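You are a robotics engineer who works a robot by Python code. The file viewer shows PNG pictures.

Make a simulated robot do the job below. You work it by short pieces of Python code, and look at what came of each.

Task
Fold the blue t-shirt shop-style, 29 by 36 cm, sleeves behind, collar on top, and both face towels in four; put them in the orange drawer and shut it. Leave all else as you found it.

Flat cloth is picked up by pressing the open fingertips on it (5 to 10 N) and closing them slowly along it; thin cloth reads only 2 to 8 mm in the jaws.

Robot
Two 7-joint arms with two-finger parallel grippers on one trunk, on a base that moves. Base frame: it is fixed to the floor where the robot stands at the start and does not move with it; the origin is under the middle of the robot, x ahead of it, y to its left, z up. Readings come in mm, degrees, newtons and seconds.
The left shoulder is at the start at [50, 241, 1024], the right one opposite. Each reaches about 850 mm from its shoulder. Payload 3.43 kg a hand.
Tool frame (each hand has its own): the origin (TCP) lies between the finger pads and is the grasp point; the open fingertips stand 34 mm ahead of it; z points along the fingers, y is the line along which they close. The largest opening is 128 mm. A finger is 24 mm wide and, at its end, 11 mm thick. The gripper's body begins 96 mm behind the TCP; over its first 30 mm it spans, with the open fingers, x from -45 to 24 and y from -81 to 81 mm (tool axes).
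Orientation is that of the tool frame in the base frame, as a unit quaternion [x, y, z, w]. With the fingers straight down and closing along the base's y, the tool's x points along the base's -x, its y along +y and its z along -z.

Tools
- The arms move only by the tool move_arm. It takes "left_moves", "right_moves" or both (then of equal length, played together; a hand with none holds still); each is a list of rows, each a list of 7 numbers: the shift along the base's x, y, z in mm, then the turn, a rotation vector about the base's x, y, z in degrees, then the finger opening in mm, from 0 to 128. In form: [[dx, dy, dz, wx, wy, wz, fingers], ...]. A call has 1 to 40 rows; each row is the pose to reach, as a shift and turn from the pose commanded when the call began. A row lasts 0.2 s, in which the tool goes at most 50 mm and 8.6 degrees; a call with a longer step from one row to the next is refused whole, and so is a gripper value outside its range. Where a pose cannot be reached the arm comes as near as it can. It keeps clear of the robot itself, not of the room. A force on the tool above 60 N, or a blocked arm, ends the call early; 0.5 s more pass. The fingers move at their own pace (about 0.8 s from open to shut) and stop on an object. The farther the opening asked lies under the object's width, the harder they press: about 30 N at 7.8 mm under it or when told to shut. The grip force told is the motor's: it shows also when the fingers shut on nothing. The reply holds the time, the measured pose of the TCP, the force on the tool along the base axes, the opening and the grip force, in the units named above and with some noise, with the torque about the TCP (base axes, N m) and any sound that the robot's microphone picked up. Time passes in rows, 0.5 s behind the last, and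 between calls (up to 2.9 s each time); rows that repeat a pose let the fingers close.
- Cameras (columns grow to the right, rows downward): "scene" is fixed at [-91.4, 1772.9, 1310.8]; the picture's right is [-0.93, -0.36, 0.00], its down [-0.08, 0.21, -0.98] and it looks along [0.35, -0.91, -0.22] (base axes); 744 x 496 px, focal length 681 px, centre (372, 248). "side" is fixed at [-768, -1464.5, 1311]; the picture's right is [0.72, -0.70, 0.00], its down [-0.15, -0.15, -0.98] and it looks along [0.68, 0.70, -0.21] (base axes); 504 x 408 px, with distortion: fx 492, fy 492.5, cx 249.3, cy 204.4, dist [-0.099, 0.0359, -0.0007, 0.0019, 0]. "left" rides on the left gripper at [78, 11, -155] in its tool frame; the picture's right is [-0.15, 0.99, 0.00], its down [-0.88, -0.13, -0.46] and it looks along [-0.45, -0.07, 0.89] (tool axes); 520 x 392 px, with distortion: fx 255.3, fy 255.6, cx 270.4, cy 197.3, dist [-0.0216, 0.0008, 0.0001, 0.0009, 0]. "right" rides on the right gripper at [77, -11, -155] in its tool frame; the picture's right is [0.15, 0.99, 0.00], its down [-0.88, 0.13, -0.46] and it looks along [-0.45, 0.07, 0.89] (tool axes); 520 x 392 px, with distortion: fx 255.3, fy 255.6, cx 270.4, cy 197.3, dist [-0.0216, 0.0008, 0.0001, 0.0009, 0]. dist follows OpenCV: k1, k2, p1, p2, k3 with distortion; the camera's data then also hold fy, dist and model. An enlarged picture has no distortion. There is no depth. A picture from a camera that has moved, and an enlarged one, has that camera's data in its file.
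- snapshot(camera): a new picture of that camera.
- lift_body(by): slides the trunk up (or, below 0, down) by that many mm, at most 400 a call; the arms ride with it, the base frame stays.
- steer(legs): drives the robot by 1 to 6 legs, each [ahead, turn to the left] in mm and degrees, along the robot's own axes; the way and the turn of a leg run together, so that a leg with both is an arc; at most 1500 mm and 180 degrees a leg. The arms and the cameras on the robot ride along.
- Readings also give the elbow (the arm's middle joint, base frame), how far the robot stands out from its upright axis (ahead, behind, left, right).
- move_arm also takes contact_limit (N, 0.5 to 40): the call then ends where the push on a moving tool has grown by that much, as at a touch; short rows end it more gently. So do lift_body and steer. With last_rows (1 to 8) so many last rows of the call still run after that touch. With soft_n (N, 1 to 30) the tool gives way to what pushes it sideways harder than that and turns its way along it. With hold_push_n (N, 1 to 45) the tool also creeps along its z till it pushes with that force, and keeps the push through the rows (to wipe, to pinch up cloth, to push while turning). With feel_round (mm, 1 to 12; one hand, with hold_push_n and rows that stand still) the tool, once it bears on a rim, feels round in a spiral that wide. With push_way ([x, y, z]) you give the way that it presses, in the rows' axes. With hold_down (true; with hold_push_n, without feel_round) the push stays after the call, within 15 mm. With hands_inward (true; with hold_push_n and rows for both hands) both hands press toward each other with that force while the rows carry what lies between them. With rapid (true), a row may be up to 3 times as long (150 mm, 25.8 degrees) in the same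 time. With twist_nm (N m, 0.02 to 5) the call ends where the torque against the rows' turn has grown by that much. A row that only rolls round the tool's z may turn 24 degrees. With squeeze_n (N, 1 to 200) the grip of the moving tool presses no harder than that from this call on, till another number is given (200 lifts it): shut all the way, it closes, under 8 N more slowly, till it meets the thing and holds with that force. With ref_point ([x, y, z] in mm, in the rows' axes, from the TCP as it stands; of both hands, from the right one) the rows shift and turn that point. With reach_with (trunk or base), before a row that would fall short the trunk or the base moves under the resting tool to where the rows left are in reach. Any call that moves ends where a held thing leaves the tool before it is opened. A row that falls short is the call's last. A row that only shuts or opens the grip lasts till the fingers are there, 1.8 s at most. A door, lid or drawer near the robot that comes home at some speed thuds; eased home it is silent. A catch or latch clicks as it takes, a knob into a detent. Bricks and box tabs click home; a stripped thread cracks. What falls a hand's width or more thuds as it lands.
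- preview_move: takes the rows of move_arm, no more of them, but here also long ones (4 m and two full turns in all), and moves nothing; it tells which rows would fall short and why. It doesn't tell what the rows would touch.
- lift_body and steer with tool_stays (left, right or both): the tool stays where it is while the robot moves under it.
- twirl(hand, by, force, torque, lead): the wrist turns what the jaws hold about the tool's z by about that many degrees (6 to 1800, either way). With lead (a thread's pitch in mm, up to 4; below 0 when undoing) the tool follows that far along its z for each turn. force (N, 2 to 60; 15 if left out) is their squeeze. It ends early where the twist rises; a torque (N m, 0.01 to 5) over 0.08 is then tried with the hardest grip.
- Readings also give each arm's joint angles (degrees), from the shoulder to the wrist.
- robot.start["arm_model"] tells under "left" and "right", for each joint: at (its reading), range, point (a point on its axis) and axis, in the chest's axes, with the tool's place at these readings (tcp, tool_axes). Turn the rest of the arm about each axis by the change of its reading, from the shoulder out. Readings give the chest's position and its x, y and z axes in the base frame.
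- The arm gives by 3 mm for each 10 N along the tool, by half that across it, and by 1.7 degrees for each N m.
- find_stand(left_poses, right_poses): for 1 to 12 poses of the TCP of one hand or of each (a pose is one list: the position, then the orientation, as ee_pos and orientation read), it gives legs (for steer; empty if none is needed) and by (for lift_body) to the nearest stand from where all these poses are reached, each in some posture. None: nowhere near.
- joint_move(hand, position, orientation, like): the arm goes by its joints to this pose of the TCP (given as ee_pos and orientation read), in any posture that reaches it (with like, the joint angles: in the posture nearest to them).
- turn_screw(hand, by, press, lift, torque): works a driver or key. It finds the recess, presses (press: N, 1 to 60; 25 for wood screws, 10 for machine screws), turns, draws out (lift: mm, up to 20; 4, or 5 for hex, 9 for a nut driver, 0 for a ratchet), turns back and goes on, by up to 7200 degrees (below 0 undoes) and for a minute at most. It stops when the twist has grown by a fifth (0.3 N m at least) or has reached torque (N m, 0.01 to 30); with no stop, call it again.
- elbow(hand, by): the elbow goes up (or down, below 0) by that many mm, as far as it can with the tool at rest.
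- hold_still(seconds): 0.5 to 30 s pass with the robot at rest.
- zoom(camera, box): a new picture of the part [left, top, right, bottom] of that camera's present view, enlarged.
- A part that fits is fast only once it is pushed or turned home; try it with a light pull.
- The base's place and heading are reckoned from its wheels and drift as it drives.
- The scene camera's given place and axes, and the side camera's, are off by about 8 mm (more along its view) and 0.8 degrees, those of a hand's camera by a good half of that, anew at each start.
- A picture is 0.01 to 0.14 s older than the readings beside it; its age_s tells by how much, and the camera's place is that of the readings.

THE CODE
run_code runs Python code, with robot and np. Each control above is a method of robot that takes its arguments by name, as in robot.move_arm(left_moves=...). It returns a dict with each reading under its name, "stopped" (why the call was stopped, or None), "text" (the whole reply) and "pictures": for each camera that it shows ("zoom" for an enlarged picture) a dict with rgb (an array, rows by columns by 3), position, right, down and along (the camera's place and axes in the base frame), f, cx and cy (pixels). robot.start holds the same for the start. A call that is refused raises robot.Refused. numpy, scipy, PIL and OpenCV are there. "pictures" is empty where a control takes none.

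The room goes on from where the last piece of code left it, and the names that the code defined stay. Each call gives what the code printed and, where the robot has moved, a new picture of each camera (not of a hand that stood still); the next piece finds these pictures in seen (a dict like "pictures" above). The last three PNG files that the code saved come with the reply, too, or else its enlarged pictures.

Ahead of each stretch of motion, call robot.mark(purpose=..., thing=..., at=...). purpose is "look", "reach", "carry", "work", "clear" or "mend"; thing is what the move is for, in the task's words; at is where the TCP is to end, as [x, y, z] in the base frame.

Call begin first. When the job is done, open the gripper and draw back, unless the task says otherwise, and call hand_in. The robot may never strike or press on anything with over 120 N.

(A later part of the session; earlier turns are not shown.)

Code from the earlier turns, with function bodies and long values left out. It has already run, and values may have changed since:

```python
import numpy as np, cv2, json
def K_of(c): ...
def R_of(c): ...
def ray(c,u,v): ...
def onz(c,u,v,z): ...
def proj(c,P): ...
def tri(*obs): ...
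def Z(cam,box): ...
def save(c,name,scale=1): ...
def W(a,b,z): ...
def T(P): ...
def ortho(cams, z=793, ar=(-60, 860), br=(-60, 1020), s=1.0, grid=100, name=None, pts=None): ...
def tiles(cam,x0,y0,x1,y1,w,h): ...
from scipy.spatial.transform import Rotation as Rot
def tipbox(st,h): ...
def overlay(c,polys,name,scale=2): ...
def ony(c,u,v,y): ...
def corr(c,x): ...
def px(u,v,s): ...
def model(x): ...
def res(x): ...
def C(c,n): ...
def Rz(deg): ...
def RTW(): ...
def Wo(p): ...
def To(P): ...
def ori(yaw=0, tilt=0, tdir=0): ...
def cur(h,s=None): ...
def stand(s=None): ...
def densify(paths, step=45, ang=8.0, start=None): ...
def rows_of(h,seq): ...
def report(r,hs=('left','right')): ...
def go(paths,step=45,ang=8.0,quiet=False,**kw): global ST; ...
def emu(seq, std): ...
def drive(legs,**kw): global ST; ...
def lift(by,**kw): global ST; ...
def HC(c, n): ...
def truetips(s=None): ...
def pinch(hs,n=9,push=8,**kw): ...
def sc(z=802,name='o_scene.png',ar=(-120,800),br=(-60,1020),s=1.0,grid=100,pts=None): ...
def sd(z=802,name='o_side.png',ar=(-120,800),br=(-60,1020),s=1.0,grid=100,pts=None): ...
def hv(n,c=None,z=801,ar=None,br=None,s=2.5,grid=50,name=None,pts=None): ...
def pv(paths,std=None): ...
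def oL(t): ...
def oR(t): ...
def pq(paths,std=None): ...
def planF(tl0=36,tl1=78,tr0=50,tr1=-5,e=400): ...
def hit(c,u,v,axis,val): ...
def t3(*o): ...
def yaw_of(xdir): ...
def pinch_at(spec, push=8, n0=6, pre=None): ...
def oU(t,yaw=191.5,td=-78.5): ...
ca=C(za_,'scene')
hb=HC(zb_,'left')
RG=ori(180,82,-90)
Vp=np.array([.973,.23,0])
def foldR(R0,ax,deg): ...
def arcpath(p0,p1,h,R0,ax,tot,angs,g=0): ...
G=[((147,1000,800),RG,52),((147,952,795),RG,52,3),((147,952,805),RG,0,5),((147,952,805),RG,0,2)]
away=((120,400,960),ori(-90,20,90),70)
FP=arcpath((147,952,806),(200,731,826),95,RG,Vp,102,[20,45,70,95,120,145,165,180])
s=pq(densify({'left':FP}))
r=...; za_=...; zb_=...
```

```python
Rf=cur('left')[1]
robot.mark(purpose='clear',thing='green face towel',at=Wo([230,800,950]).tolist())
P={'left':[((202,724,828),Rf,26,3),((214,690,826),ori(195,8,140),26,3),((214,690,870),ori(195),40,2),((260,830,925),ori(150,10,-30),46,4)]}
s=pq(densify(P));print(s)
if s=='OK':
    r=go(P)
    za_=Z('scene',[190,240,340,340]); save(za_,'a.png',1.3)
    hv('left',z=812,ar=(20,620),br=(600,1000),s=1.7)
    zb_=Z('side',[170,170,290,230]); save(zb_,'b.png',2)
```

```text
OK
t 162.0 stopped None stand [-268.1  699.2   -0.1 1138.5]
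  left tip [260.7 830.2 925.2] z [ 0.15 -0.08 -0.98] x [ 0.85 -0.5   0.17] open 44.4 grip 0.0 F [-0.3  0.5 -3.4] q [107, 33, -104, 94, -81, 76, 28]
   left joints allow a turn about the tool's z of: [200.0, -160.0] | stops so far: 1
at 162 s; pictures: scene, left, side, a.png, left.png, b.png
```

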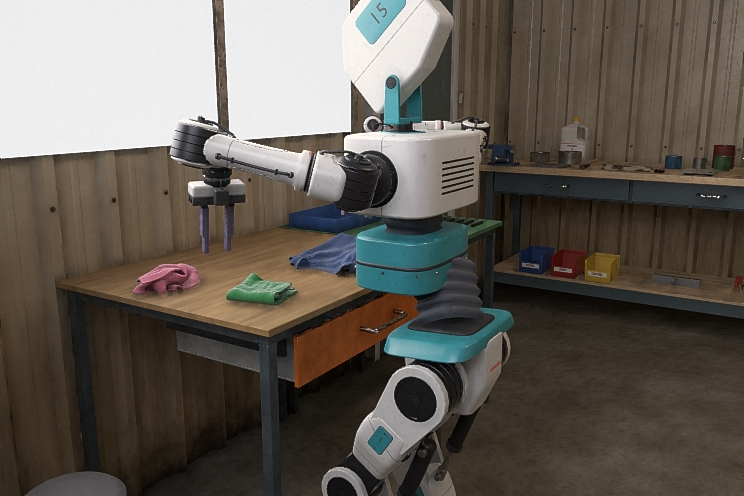

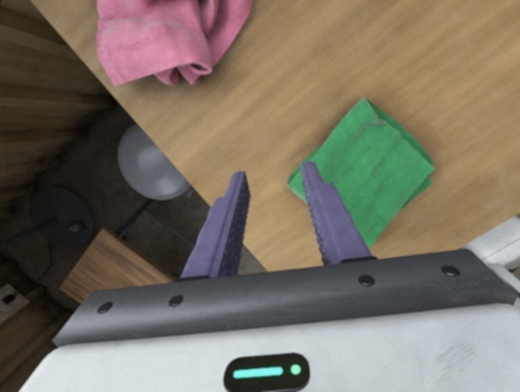

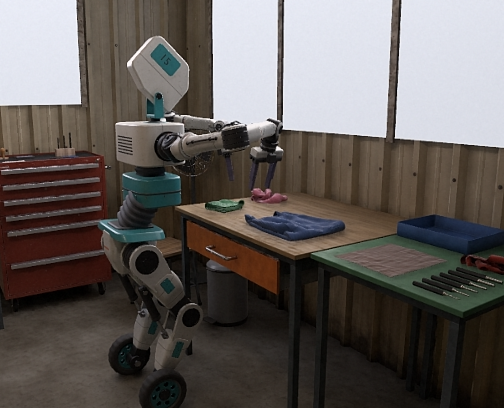

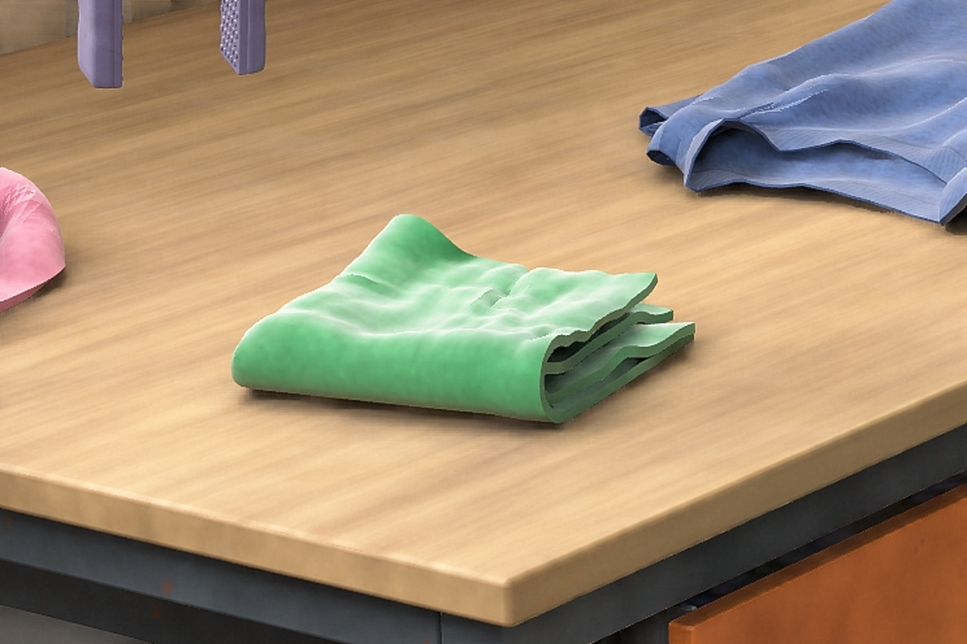

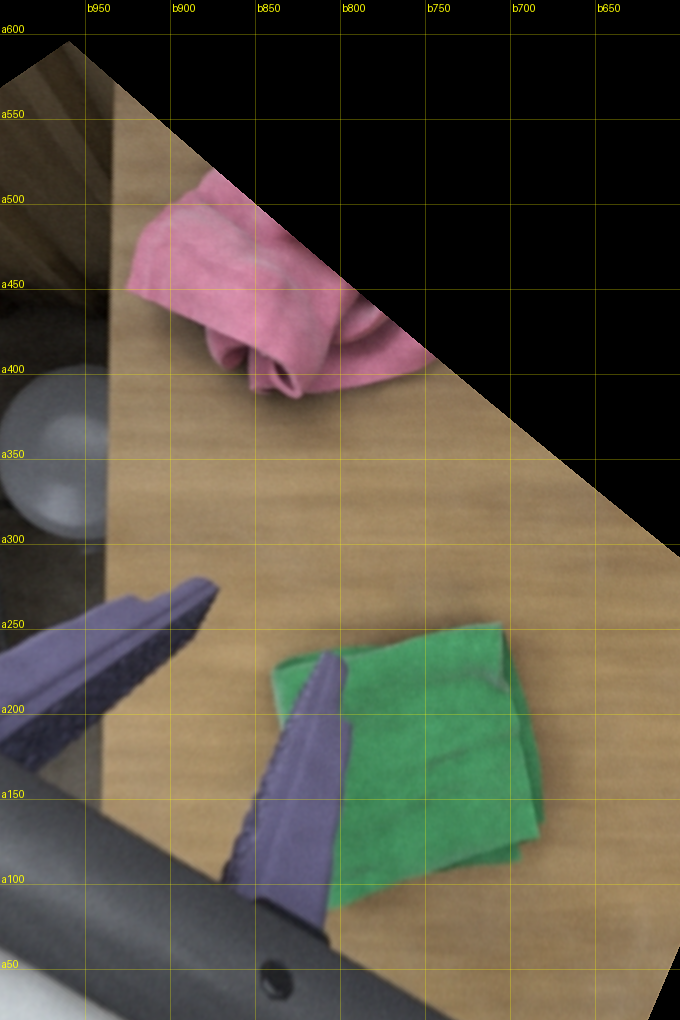

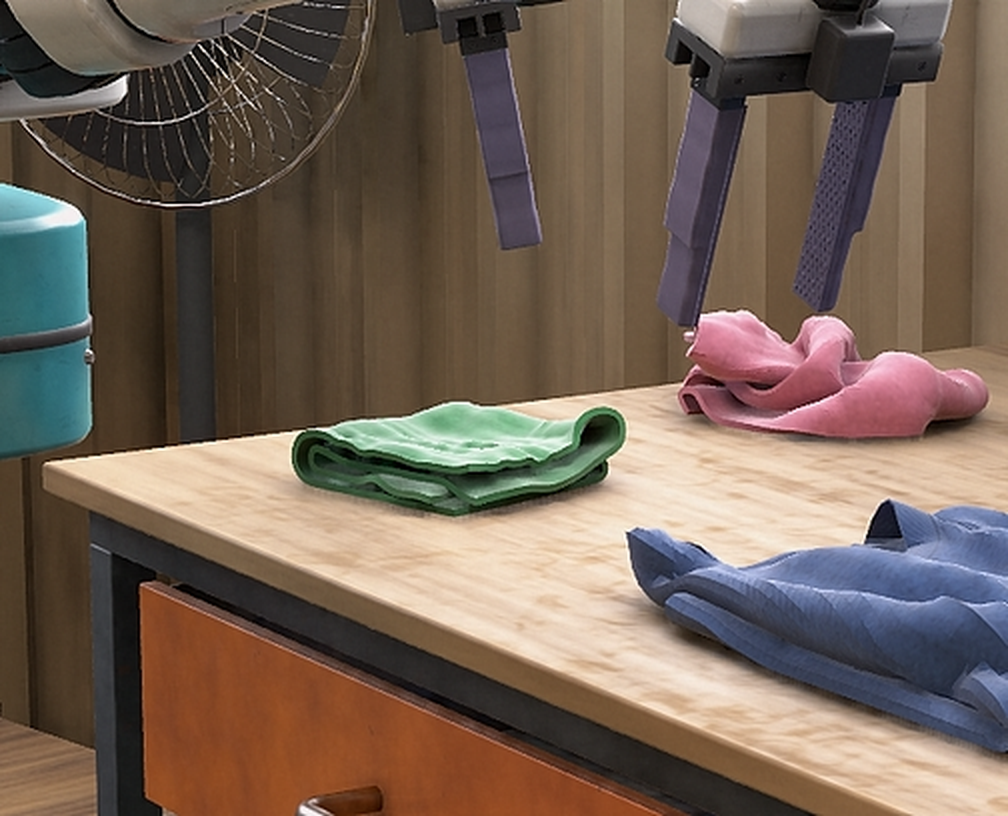

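```python
robot.mark(purpose='reach',thing='green face towel',at=Wo([168,760,856]).tolist())
RS=ori(12)
P={'left':[((350,890,930),ori(100,18,-20),50),((405,905,925),ori(60,22,-20),50),((410,905,920),ori(55,22,-20),50)],
   'right':[((150,600,930),ori(-40,10,90),64),((168,755,860),ori(8),64),((168,760,824),RS,64,3)]}
s=pq(densify(P));print(s)
if s=='OK':
    go(P)
    robot.mark(purpose='carry',thing='green face towel',at=Wo([48,577,848]).tolist())
    p=np.array([168,760,824.])
    r=go({'right':[(p,RS,64,6),((48,577,824),ori(0),64,14)]},hold_push_n=6)
    robot.mark(purpose='clear',thing='green face towel',at=Wo([200,660,960]).tolist())
    r=go({'right':[((48,577,865),ori(0),64,2)]})
    hv('right',z=812,ar=(-80,240),br=(420,760),s=2.5)
    za_=Z('scene',[240,240,400,340]); save(za_,'a.png',1.3)
    zl=Z('left',[20,40,320,260]); save(zl,'b.png',2)
```

```text
OK
t 165.8 stopped None stand [-268.1  699.2   -0.1 1139.1]
  left tip [409.6 904.8 919.8] z [ 0.35 -0.12 -0.93] x [-0.55 -0.83 -0.1 ] open 50.4 grip 0.1 F [-2.8  3.  -1.7] q [99, 32, -101, 67, -86, 66, -89]
  right tip [168.  759.6 824.4] z [ 0.   -0.01 -1.  ] x [-0.98 -0.21  0.  ] open 64.2 grip 0.2 F [-0.6 -0.9  0. ] q [101, -2, -112, 81, -75, 70, -115]
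   left joints allow a turn about the tool's z of: [80.0, -260.0] | right joints allow a turn about the tool's z of: [230.0, -50.0] | stops so far: 1
t 170.2 stopped None stand [-268.1  699.2   -0.1 1139.1]
  right tip [ 49.8 579.3 813.9] z [ 0.01  0.01 -1.  ] x [-1.   -0.01 -0.01] open 63.9 grip 0.2 F [-0.3  3.3  6.9] q [110, 32, -123, 130, -91, 62, -87]
   right joints allow a turn about the tool's z of: [260.0, -80.0] | stops so far: 1
t 171.2 stopped None stand [-268.1  699.2   -0.1 1139. ]
  right tip [ 46.1 575.3 862.5] z [-0.01 -0.01 -1.  ] x [-1.   -0.    0.01] open 64.2 grip 0.1 F [-2.3 -0.  -1.1] q [116, 34, -118, 131, -81, 68, -91]
   right joints allow a turn about the tool's z of: [280.0, -80.0] | stops so far: 1
at 171 s; pictures: scene, right, left, side, right.png, a.png, b.png
```

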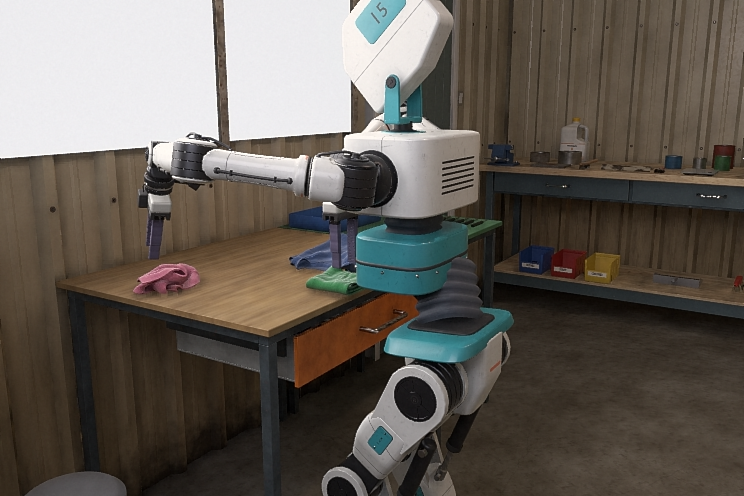

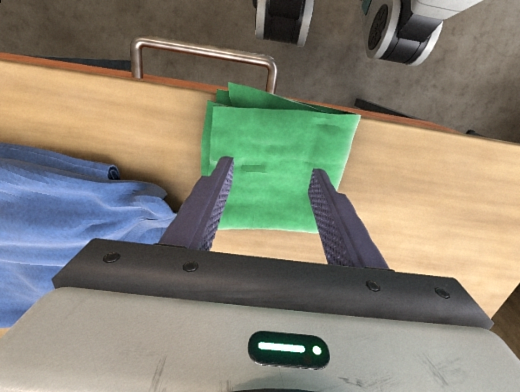

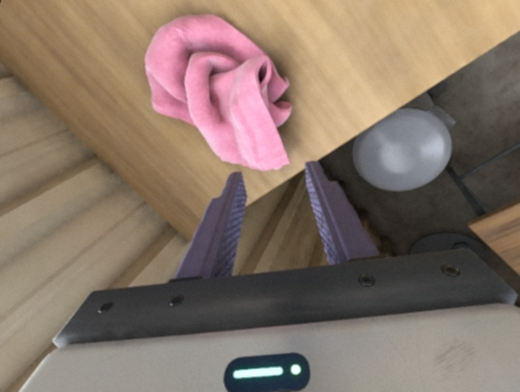

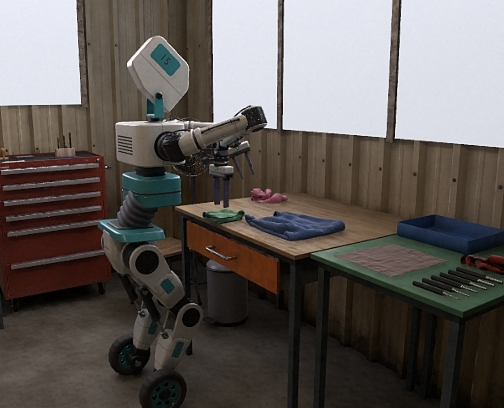

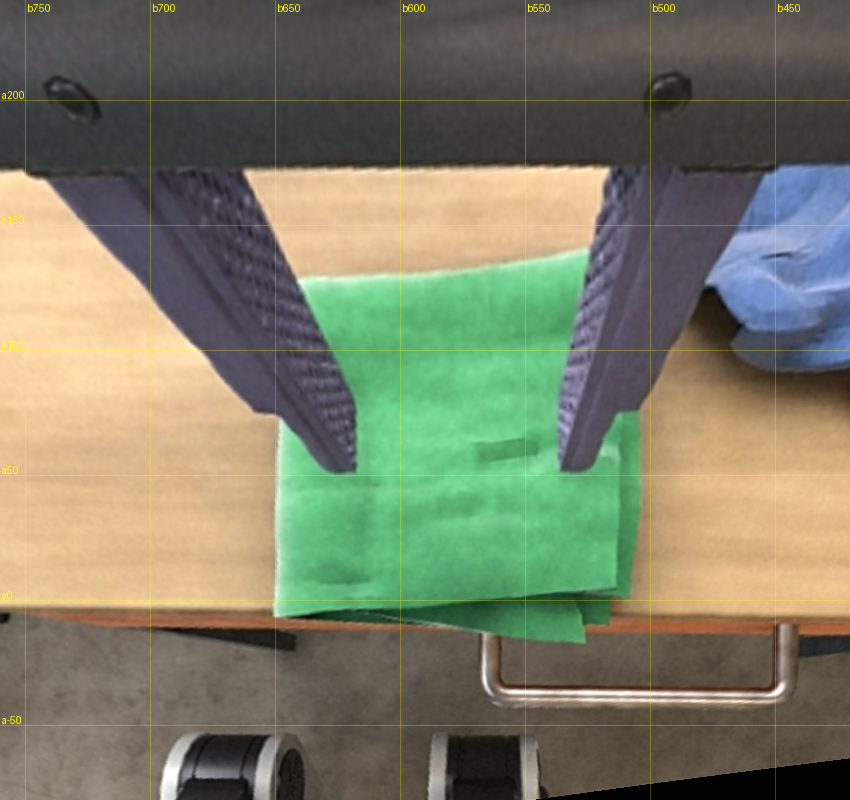

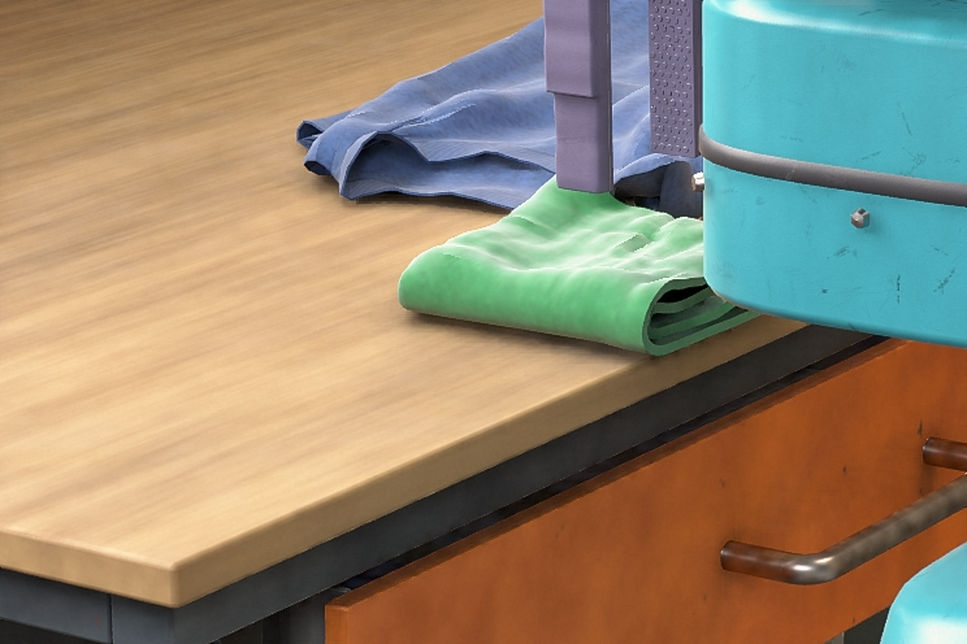

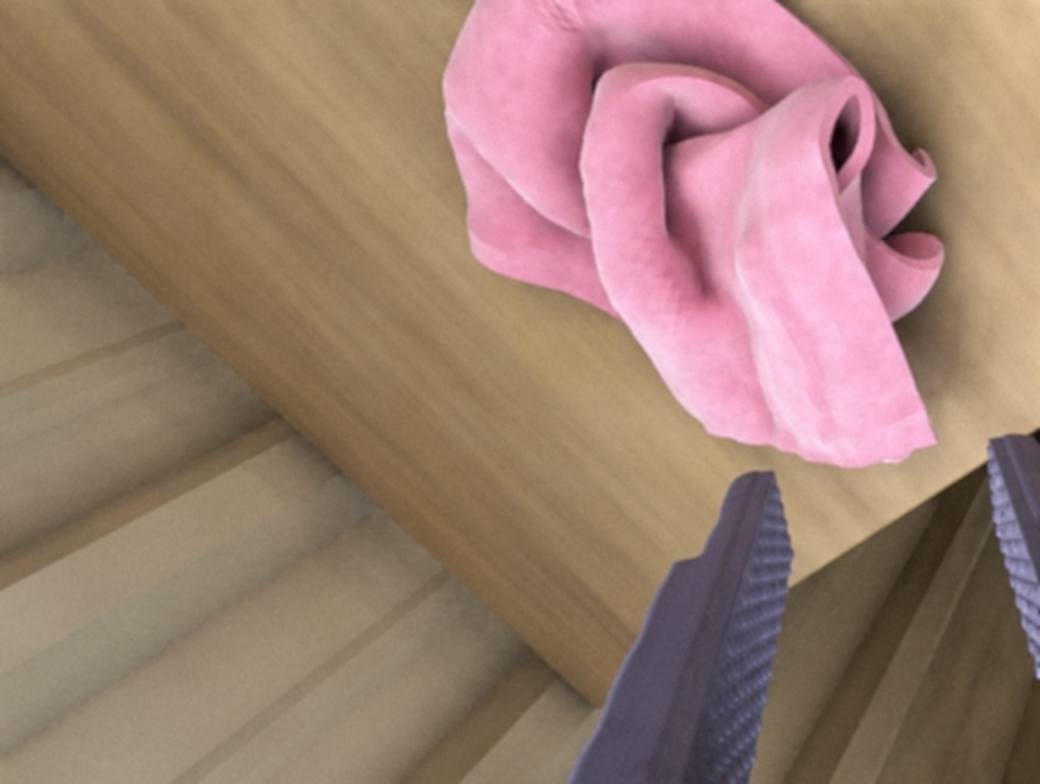

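```python
zs=Z('scene',[115,250,205,305]); save(zs,'a.png',1.4)
zd_=Z('side',[240,178,300,212]); save(zd_,'b.png',2)
```

```text
at 171 s; pictures: a.png, b.png
```

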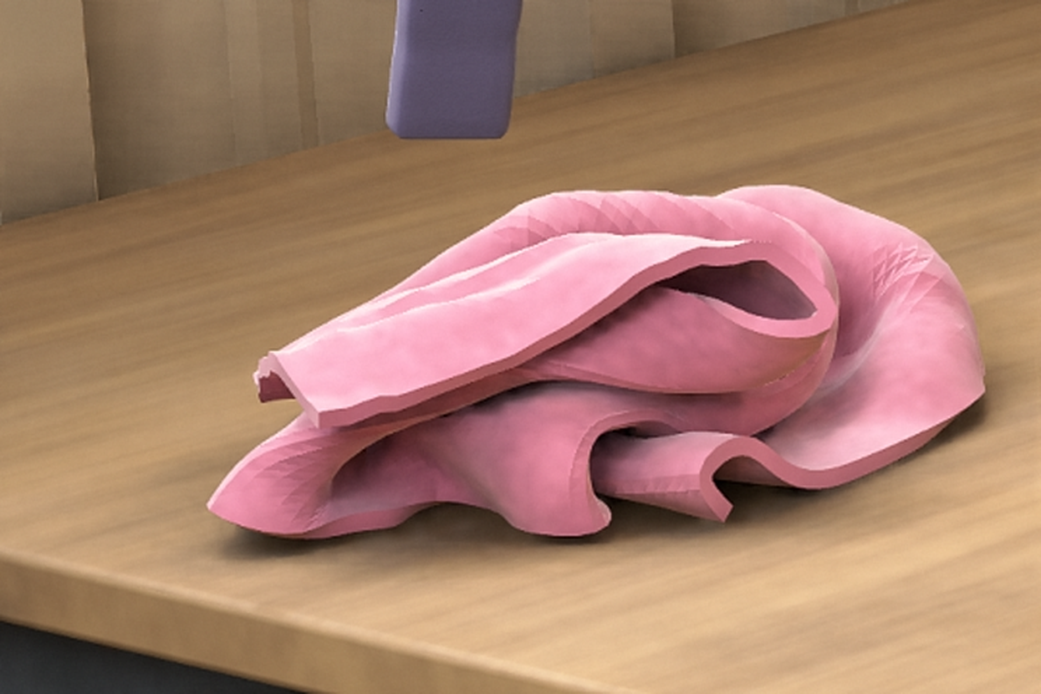

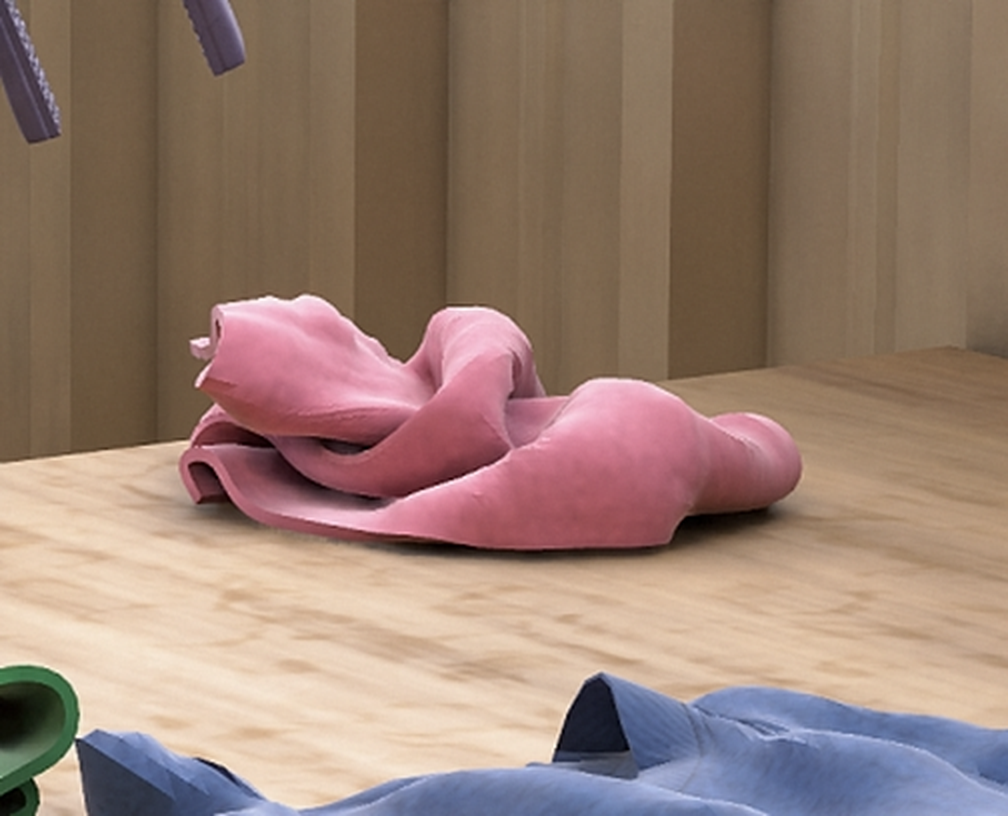

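```python
cs=C(zs,'scene');cd=C(zd_,'side');hl=HC(zl,'left')
print('T',t3((cs,*px(316,417,1.4)),(hl,*px(936,442,2))),t3((cs,*px(316,417,1.4)),(hl,*px(936,442,2)),(cd,*px(193,347,2))))
print('ridge',t3((cs,*px(272,355,1.4)),(hl,*px(850,466,2))))
print('loop top',t3((cs,*px(760,245,1.4)),(hl,*px(838,110,2))))
print('edge mid',t3((cs,*px(520,355,1.4)),(hl,*px(897,325,2))))
print('K',t3((cs,*px(728,517,1.4)),(cd,*px(196,500,2))))
print('fold tip',t3((cs,*px(208,505,1.4)),(hl,*px(706,432,2))))
```

```text
T (array([443.2, 920.3, 832.2]), [2.5, 2.5]) (array([441.5, 921.1, 833.9]), [2.6, 3.0, 1.4])
ridge (array([472.6, 907.5, 839.2]), [2.5, 2.5])
loop top (array([387. , 832.5, 860.6]), [7.8, 7.8])
edge mid (array([420.9, 880.9, 840.8]), [2.7, 2.7])
K (array([394.3, 851. , 801.1]), [0.7, 0.7])
fold tip (array([560.9, 861.9, 780.3]), [0.3, 0.3])
at 171 s; pictures: none, as the robot has not moved
```

```python
dh=np.array([.58,-.815,0]); az=np.degrees(np.arctan2(dh[1],dh[0]))
def flat(az,tilt,side=1):
    # fingers lean toward azimuth az; jaws in the vertical plane; camera to the left (1) or right (-1) of that way
    x_=np.radians(az+90*side); return ori(yaw_of([np.cos(x_),np.sin(x_)]),tilt,az)
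RT_=flat(az,68)
tp=np.array([444,915,833.])+19*dh
robot.mark(purpose='reach',thing='pink face towel',at=Wo(tp-34*RT_[:,2]).tolist())
P={'left':[((400,950,905),ori(135,35,-40),44),(tp-62*dh+[0,0,14],RT_,40),(tp-40*dh,RT_,40,2),(tp,RT_,40,3)],
   'right':[((90,590,905),ori(-20,10,60),60),((130,620,930),ori(-45,20,50),60),((130,620,930),ori(-45,20,50),60),((130,620,930),ori(-45,20,50),60)]}
s=pq(densify(P));print(s)
if s=='OK':
    r=go(P)
    zs=Z('scene',[80,230,205,315]); zl=Z('left',[150,60,400,260])
```

```text
OK
t 177.2 stopped None stand [-268.1  699.2   -0.1 1139.5]
  left tip [455.6 899.2 832.6] z [ 0.54 -0.75 -0.38] x [0.82 0.58 0.  ] open 41.4 grip 0.0 F [-2.1  3.9 -2. ] q [64, 35, -78, 40, -25, 47, -4]
  right tip [130.1 619.7 929.7] z [ 0.22  0.26 -0.94] x [-0.71  0.71  0.03] open 61.2 grip 0.1 F [-0.  -0.3 -0.4] q [121, 41, -114, 128, -84, 57, -51]
   left joints allow a turn about the tool's z of: [180.0, -190.0] | right joints allow a turn about the tool's z of: [240.0, -120.0] | stops so far: 1
at 177 s; pictures: scene, right, left, side, 297_zoom.png, 298_zoom.png
```

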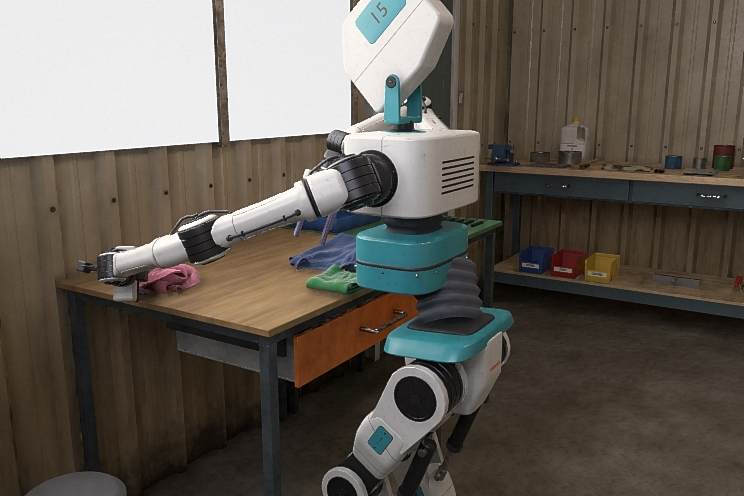

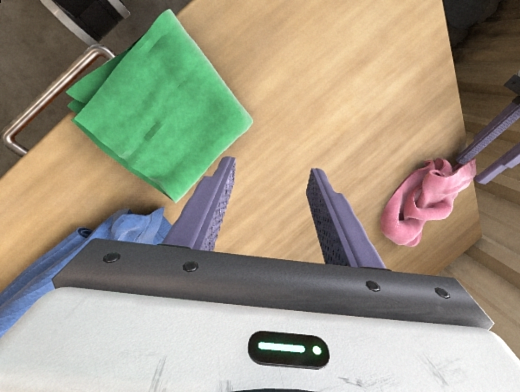

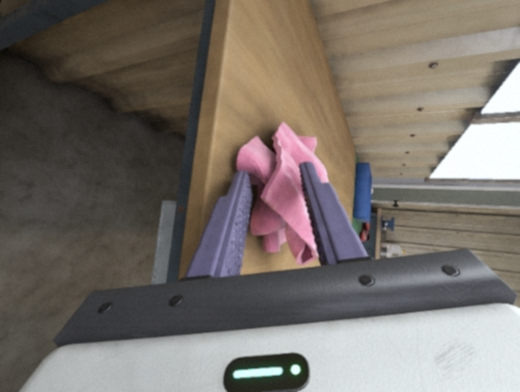

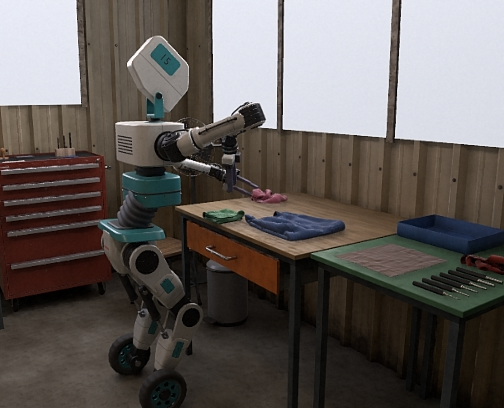

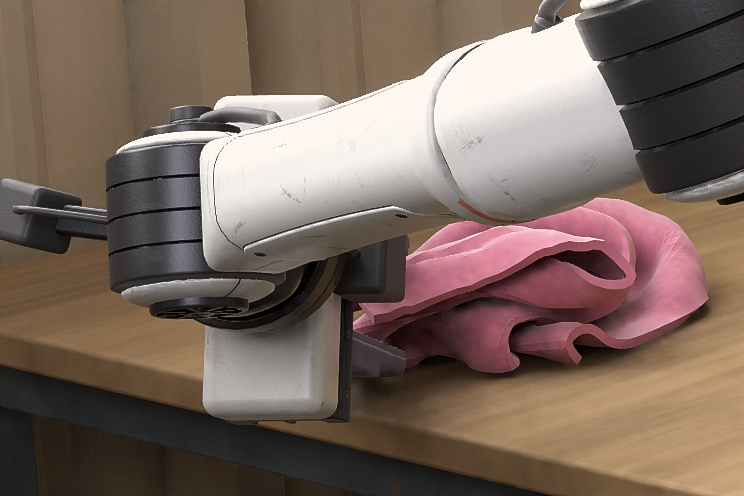

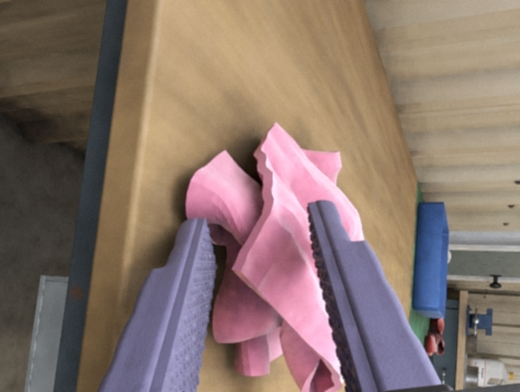

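```python
tp2=tp+[0,0,3]+2*dh
r=go({'left':[(tp2,RT_,10,3),(tp2,RT_,0,1),(tp2,RT_,0,2)]})
P={'left':[(tp2+[-15,10,50],flat(az,62),0,2),((360,900,1010),flat(az,48),0,4),((250,885,1120),flat(az,35),0,4),((170,880,1190),flat(az,28),0,4),((170,880,1190),flat(az,28),0,3)]}
s=pq(densify(P));print(s)
if s=='OK' and r['left_width']>1.5:
    robot.mark(purpose='work',thing='pink face towel',at=Wo([160,893,1220]).tolist())
    r=go(P)
    za_=Z('scene',[120,120,340,320]); save(za_,'a.png',1.4); zb_=Z('side',[160,110,280,225]); save(zb_,'b.png',2)
    save(robot.snapshot(camera='right')['pictures']['right'],'c.png',2)
```

```text
t 183.6 stopped None stand [-268.1  699.2   -0.1 1139.5]
  left tip [456.1 898.7 836.2] z [ 0.54 -0.76 -0.38] x [ 0.81  0.58 -0.01] open 3.3 grip 9.2 F [-1.4  4.1 -3.3] q [65, 35, -78, 40, -25, 47, -3]
   left joints allow a turn about the tool's z of: [180.0, -190.0] | stops so far: 1
OK
t 187.0 stopped None stand [-268.1  699.2   -0.1 1138.1]
  left tip [ 169.1  879.6 1189.7] z [ 0.28 -0.39 -0.88] x [0.82 0.58 0.  ] open 3.3 grip 8.6 F [-0.9  3.1 -4. ] q [143, 54, -104, 99, -51, 86, 86]
   left joints allow a turn about the tool's z of: [270.0, -100.0] | stops so far: 1
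at 188 s; pictures: scene, left, side, a.png, b.png, c.png
```

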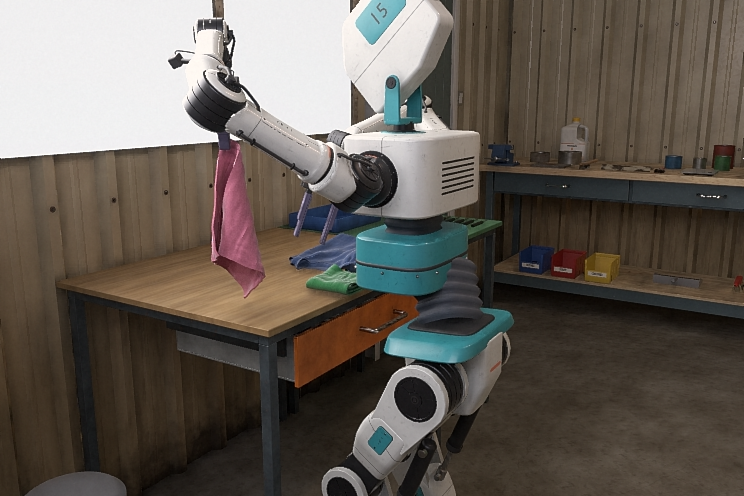

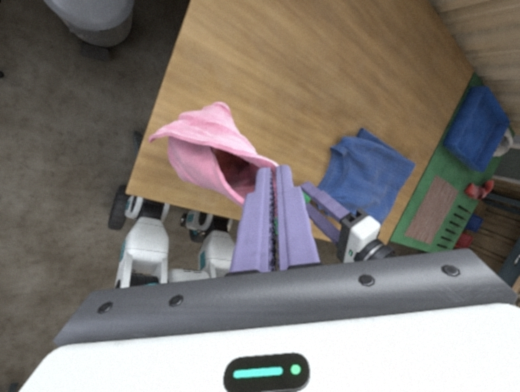

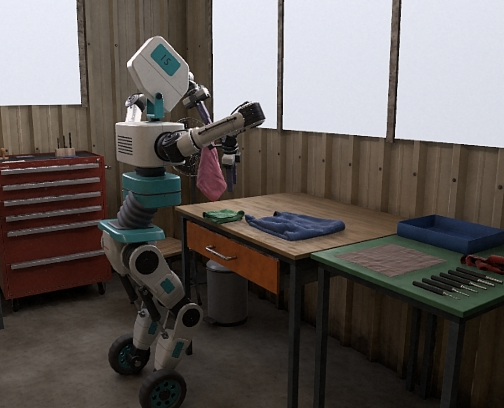

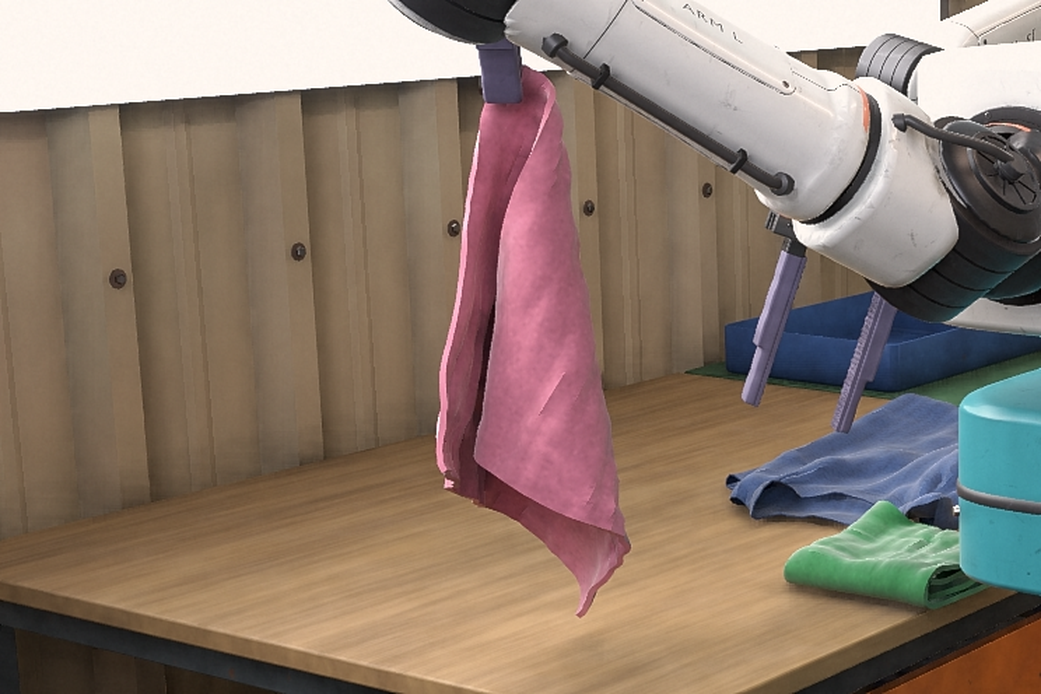

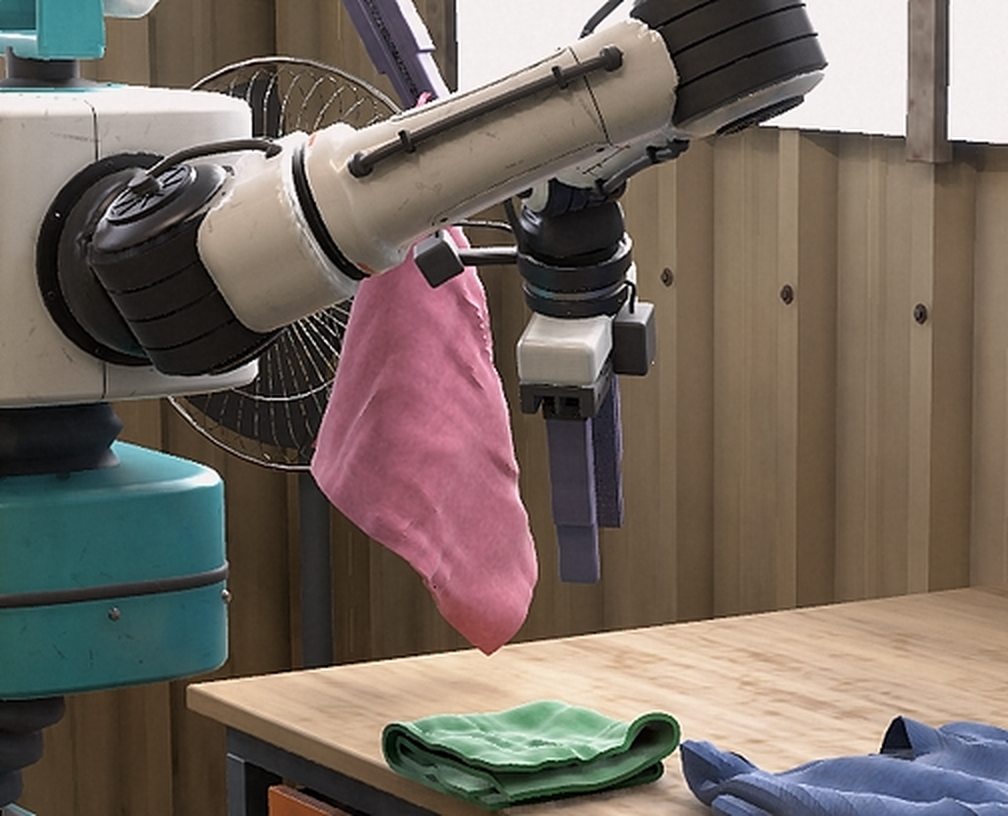

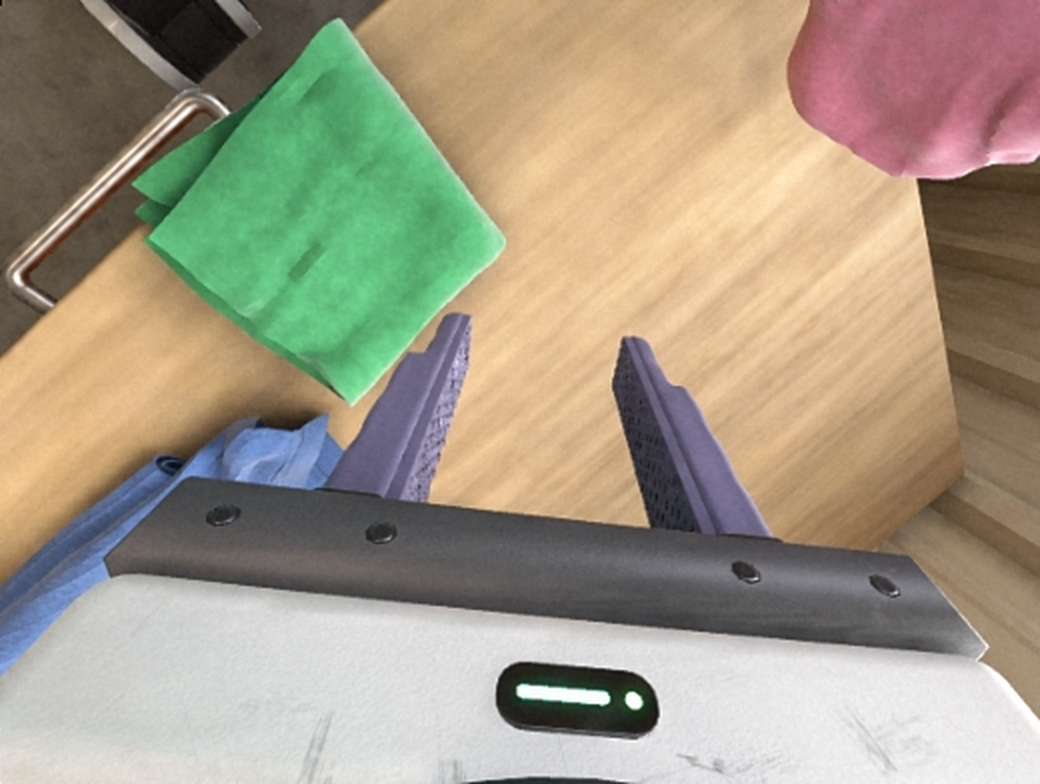

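```python
za_=Z('scene',[170,200,310,310]); save(za_,'a.png',1.4); zb_=Z('side',[175,145,245,210]); save(zb_,'b.png',2)
zl=Z('left',[120,70,310,220]); save(zl,'c.png',2)
```

```text
at 192 s; pictures: a.png, b.png, c.png
```

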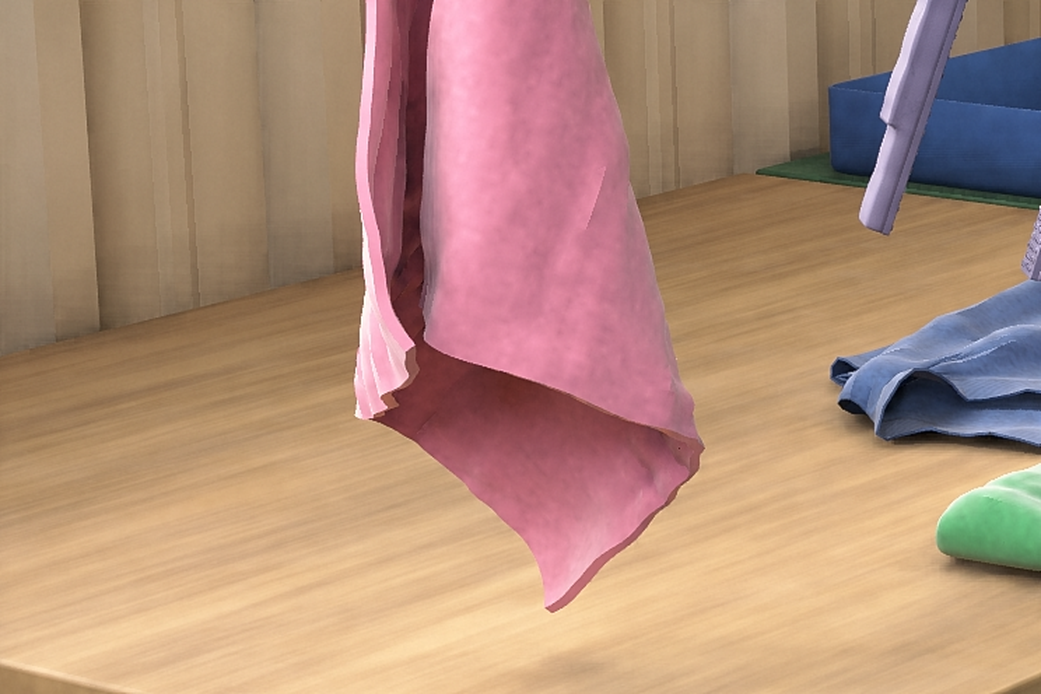

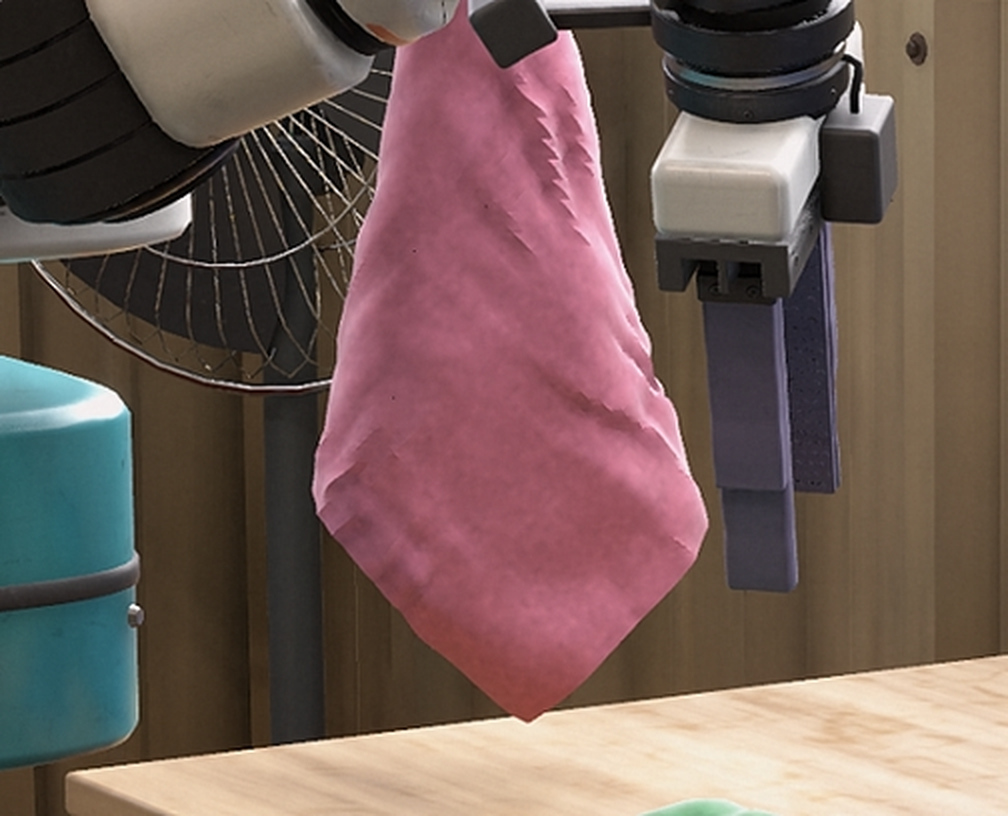

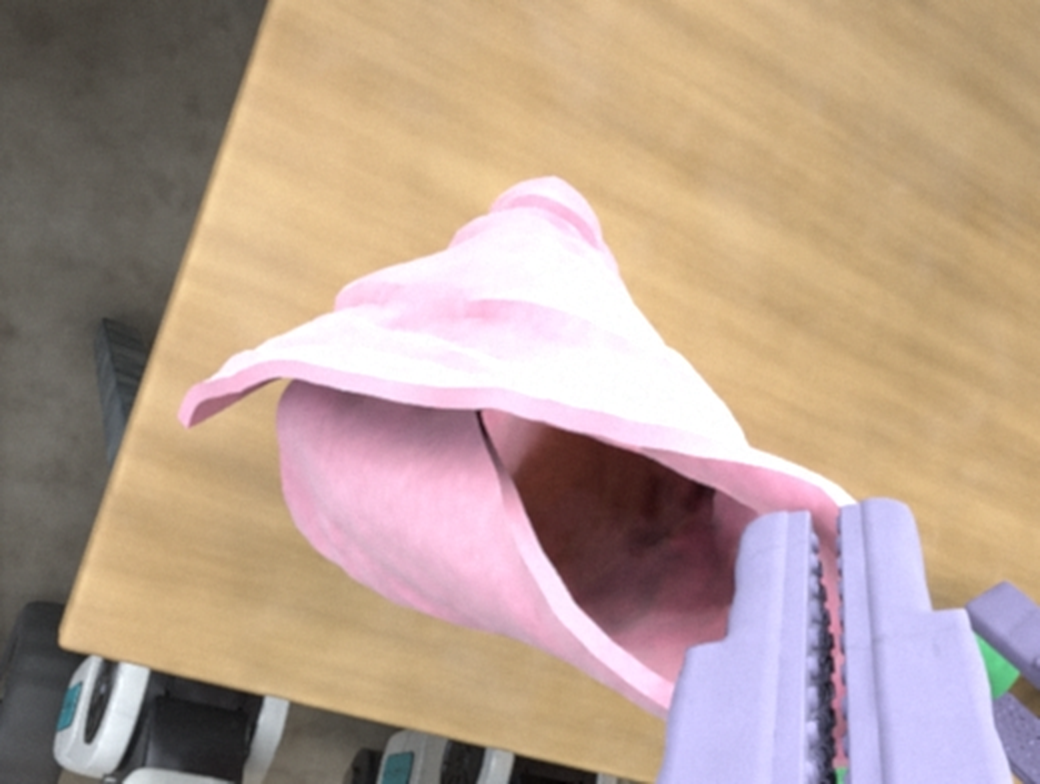

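```python
ca=C(za_,'scene');hl=HC(zl,'left')
print('A2',t3((ca,*px(413,347,1.4)),(hl,*px(187,420,2))))
def roll(R,deg): return R@Rot.from_euler('z',deg,degrees=True).as_matrix()
def aim(z,x):
    z=np.array(z,float);z/=np.linalg.norm(z);x=np.array(x,float);x-=z*(x@z);x/=np.linalg.norm(x);return np.stack([x,np.cross(z,x),z],1)
R1=flat(az,28);R2=flat(az,15)
P={'left':[((170,885,1190),roll(flat(az,22),95),0,12),((170,890,1190),roll(R2,190),0,12)],
   'right':[((125,640,945),ori(-80,45,80),50),((125,660,950),aim((.2,.95,-.25),(0,0,1)),50)]}
s=pq(densify(P));print(s)
if s=='OK':
    robot.mark(purpose='reach',thing='pink face towel',at=Wo([118,628,958]).tolist())
    r=go(P)
    ST=robot.hold_still(seconds=1.5)
    za_=Z('scene',[170,190,330,310]); save(za_,'a.png',1.4); zb_=Z('side',[175,145,255,210]); save(zb_,'b.png',2)
    zr=Z('right',[130,20,430,250]); save(zr,'c.png',2)
```

```text
A2 (array([127.2, 947.5, 954.3]), [1.7, 1.7])
L[23,24] joint 1, 7 at its end (1 is  2.0/75.0
at 195 s; pictures: scene, side
```

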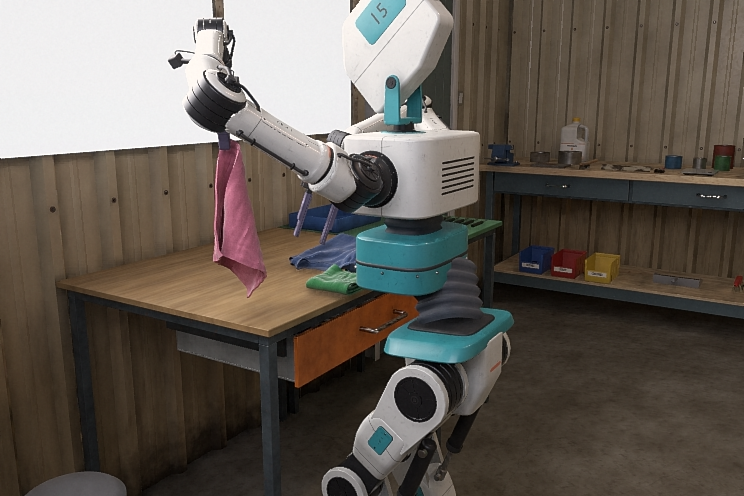

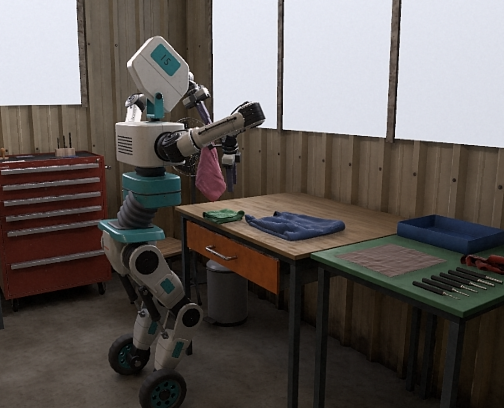

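```python
def rows_of(h,seq):
    p0=np.array(ST[h+'_ee_pos']);R0_=Rot.from_quat(ST[h+'_orientation']).as_matrix();rows=[];last=np.zeros(3)
    for tip,R,g in seq:
        p=Wo(np.array(tip)-R[:,2]*34); rv=Rot.from_matrix(RTW()@R@R0_.T).as_rotvec(degrees=True); n=np.linalg.norm(rv)
        if n>1e-6:
            alt=rv*(1-360/n)
            if np.linalg.norm(alt-last)<np.linalg.norm(rv-last): rv=alt
        last=rv
        rows.append([float(v) for v in (*(p-p0),*rv,min(128,max(0,g)))])
    return rows
P={'left':[((170,885,1190),roll(flat(az,22),114),0,15),((170,890,1190),roll(R2,228),0,15)],
   'right':[((125,640,945),ori(-80,45,80),50),((125,660,955),aim((.15,.96,-.25),(0,0,1)),50)]}
s=pq(densify(P));print(s)
if s=='OK':
    robot.mark(purpose='reach',thing='pink face towel',at=Wo([120,628,963]).tolist())
    r=go(P)
    za_=Z('scene',[170,190,330,310]); save(za_,'a.png',1.4); zb_=Z('side',[175,145,255,210]); save(zb_,'b.png',2)
    zr=Z('right',[130,20,430,250]); save(zr,'c.png',2)
```

```text
OK
t 201.6 stopped None stand [-268.1  699.2   -0.1 1137.8]
  left tip [ 170.8  889.7 1189.8] z [ 0.15 -0.21 -0.97] x [-0.96  0.2  -0.19] open 3.3 grip 8.7 F [ 0.6  2.9 -2.2] q [125, 43, -80, 88, -62, 108, -137]
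  right tip [124.9 660.1 954.6] z [ 0.15  0.96 -0.25] x [0.04 0.24 0.97] open 49.2 grip 0.0 F [ 1.5 -0.4 -0.2] q [70, 70, -91, 122, -23, 26, -90]
   left joints allow a turn about the tool's z of: [30.0, -330.0] | right joints allow a turn about the tool's z of: [310.0, -120.0] | stops so far: 1
at 203 s; pictures: scene, right, left, side, a.png, b.png, c.png
```

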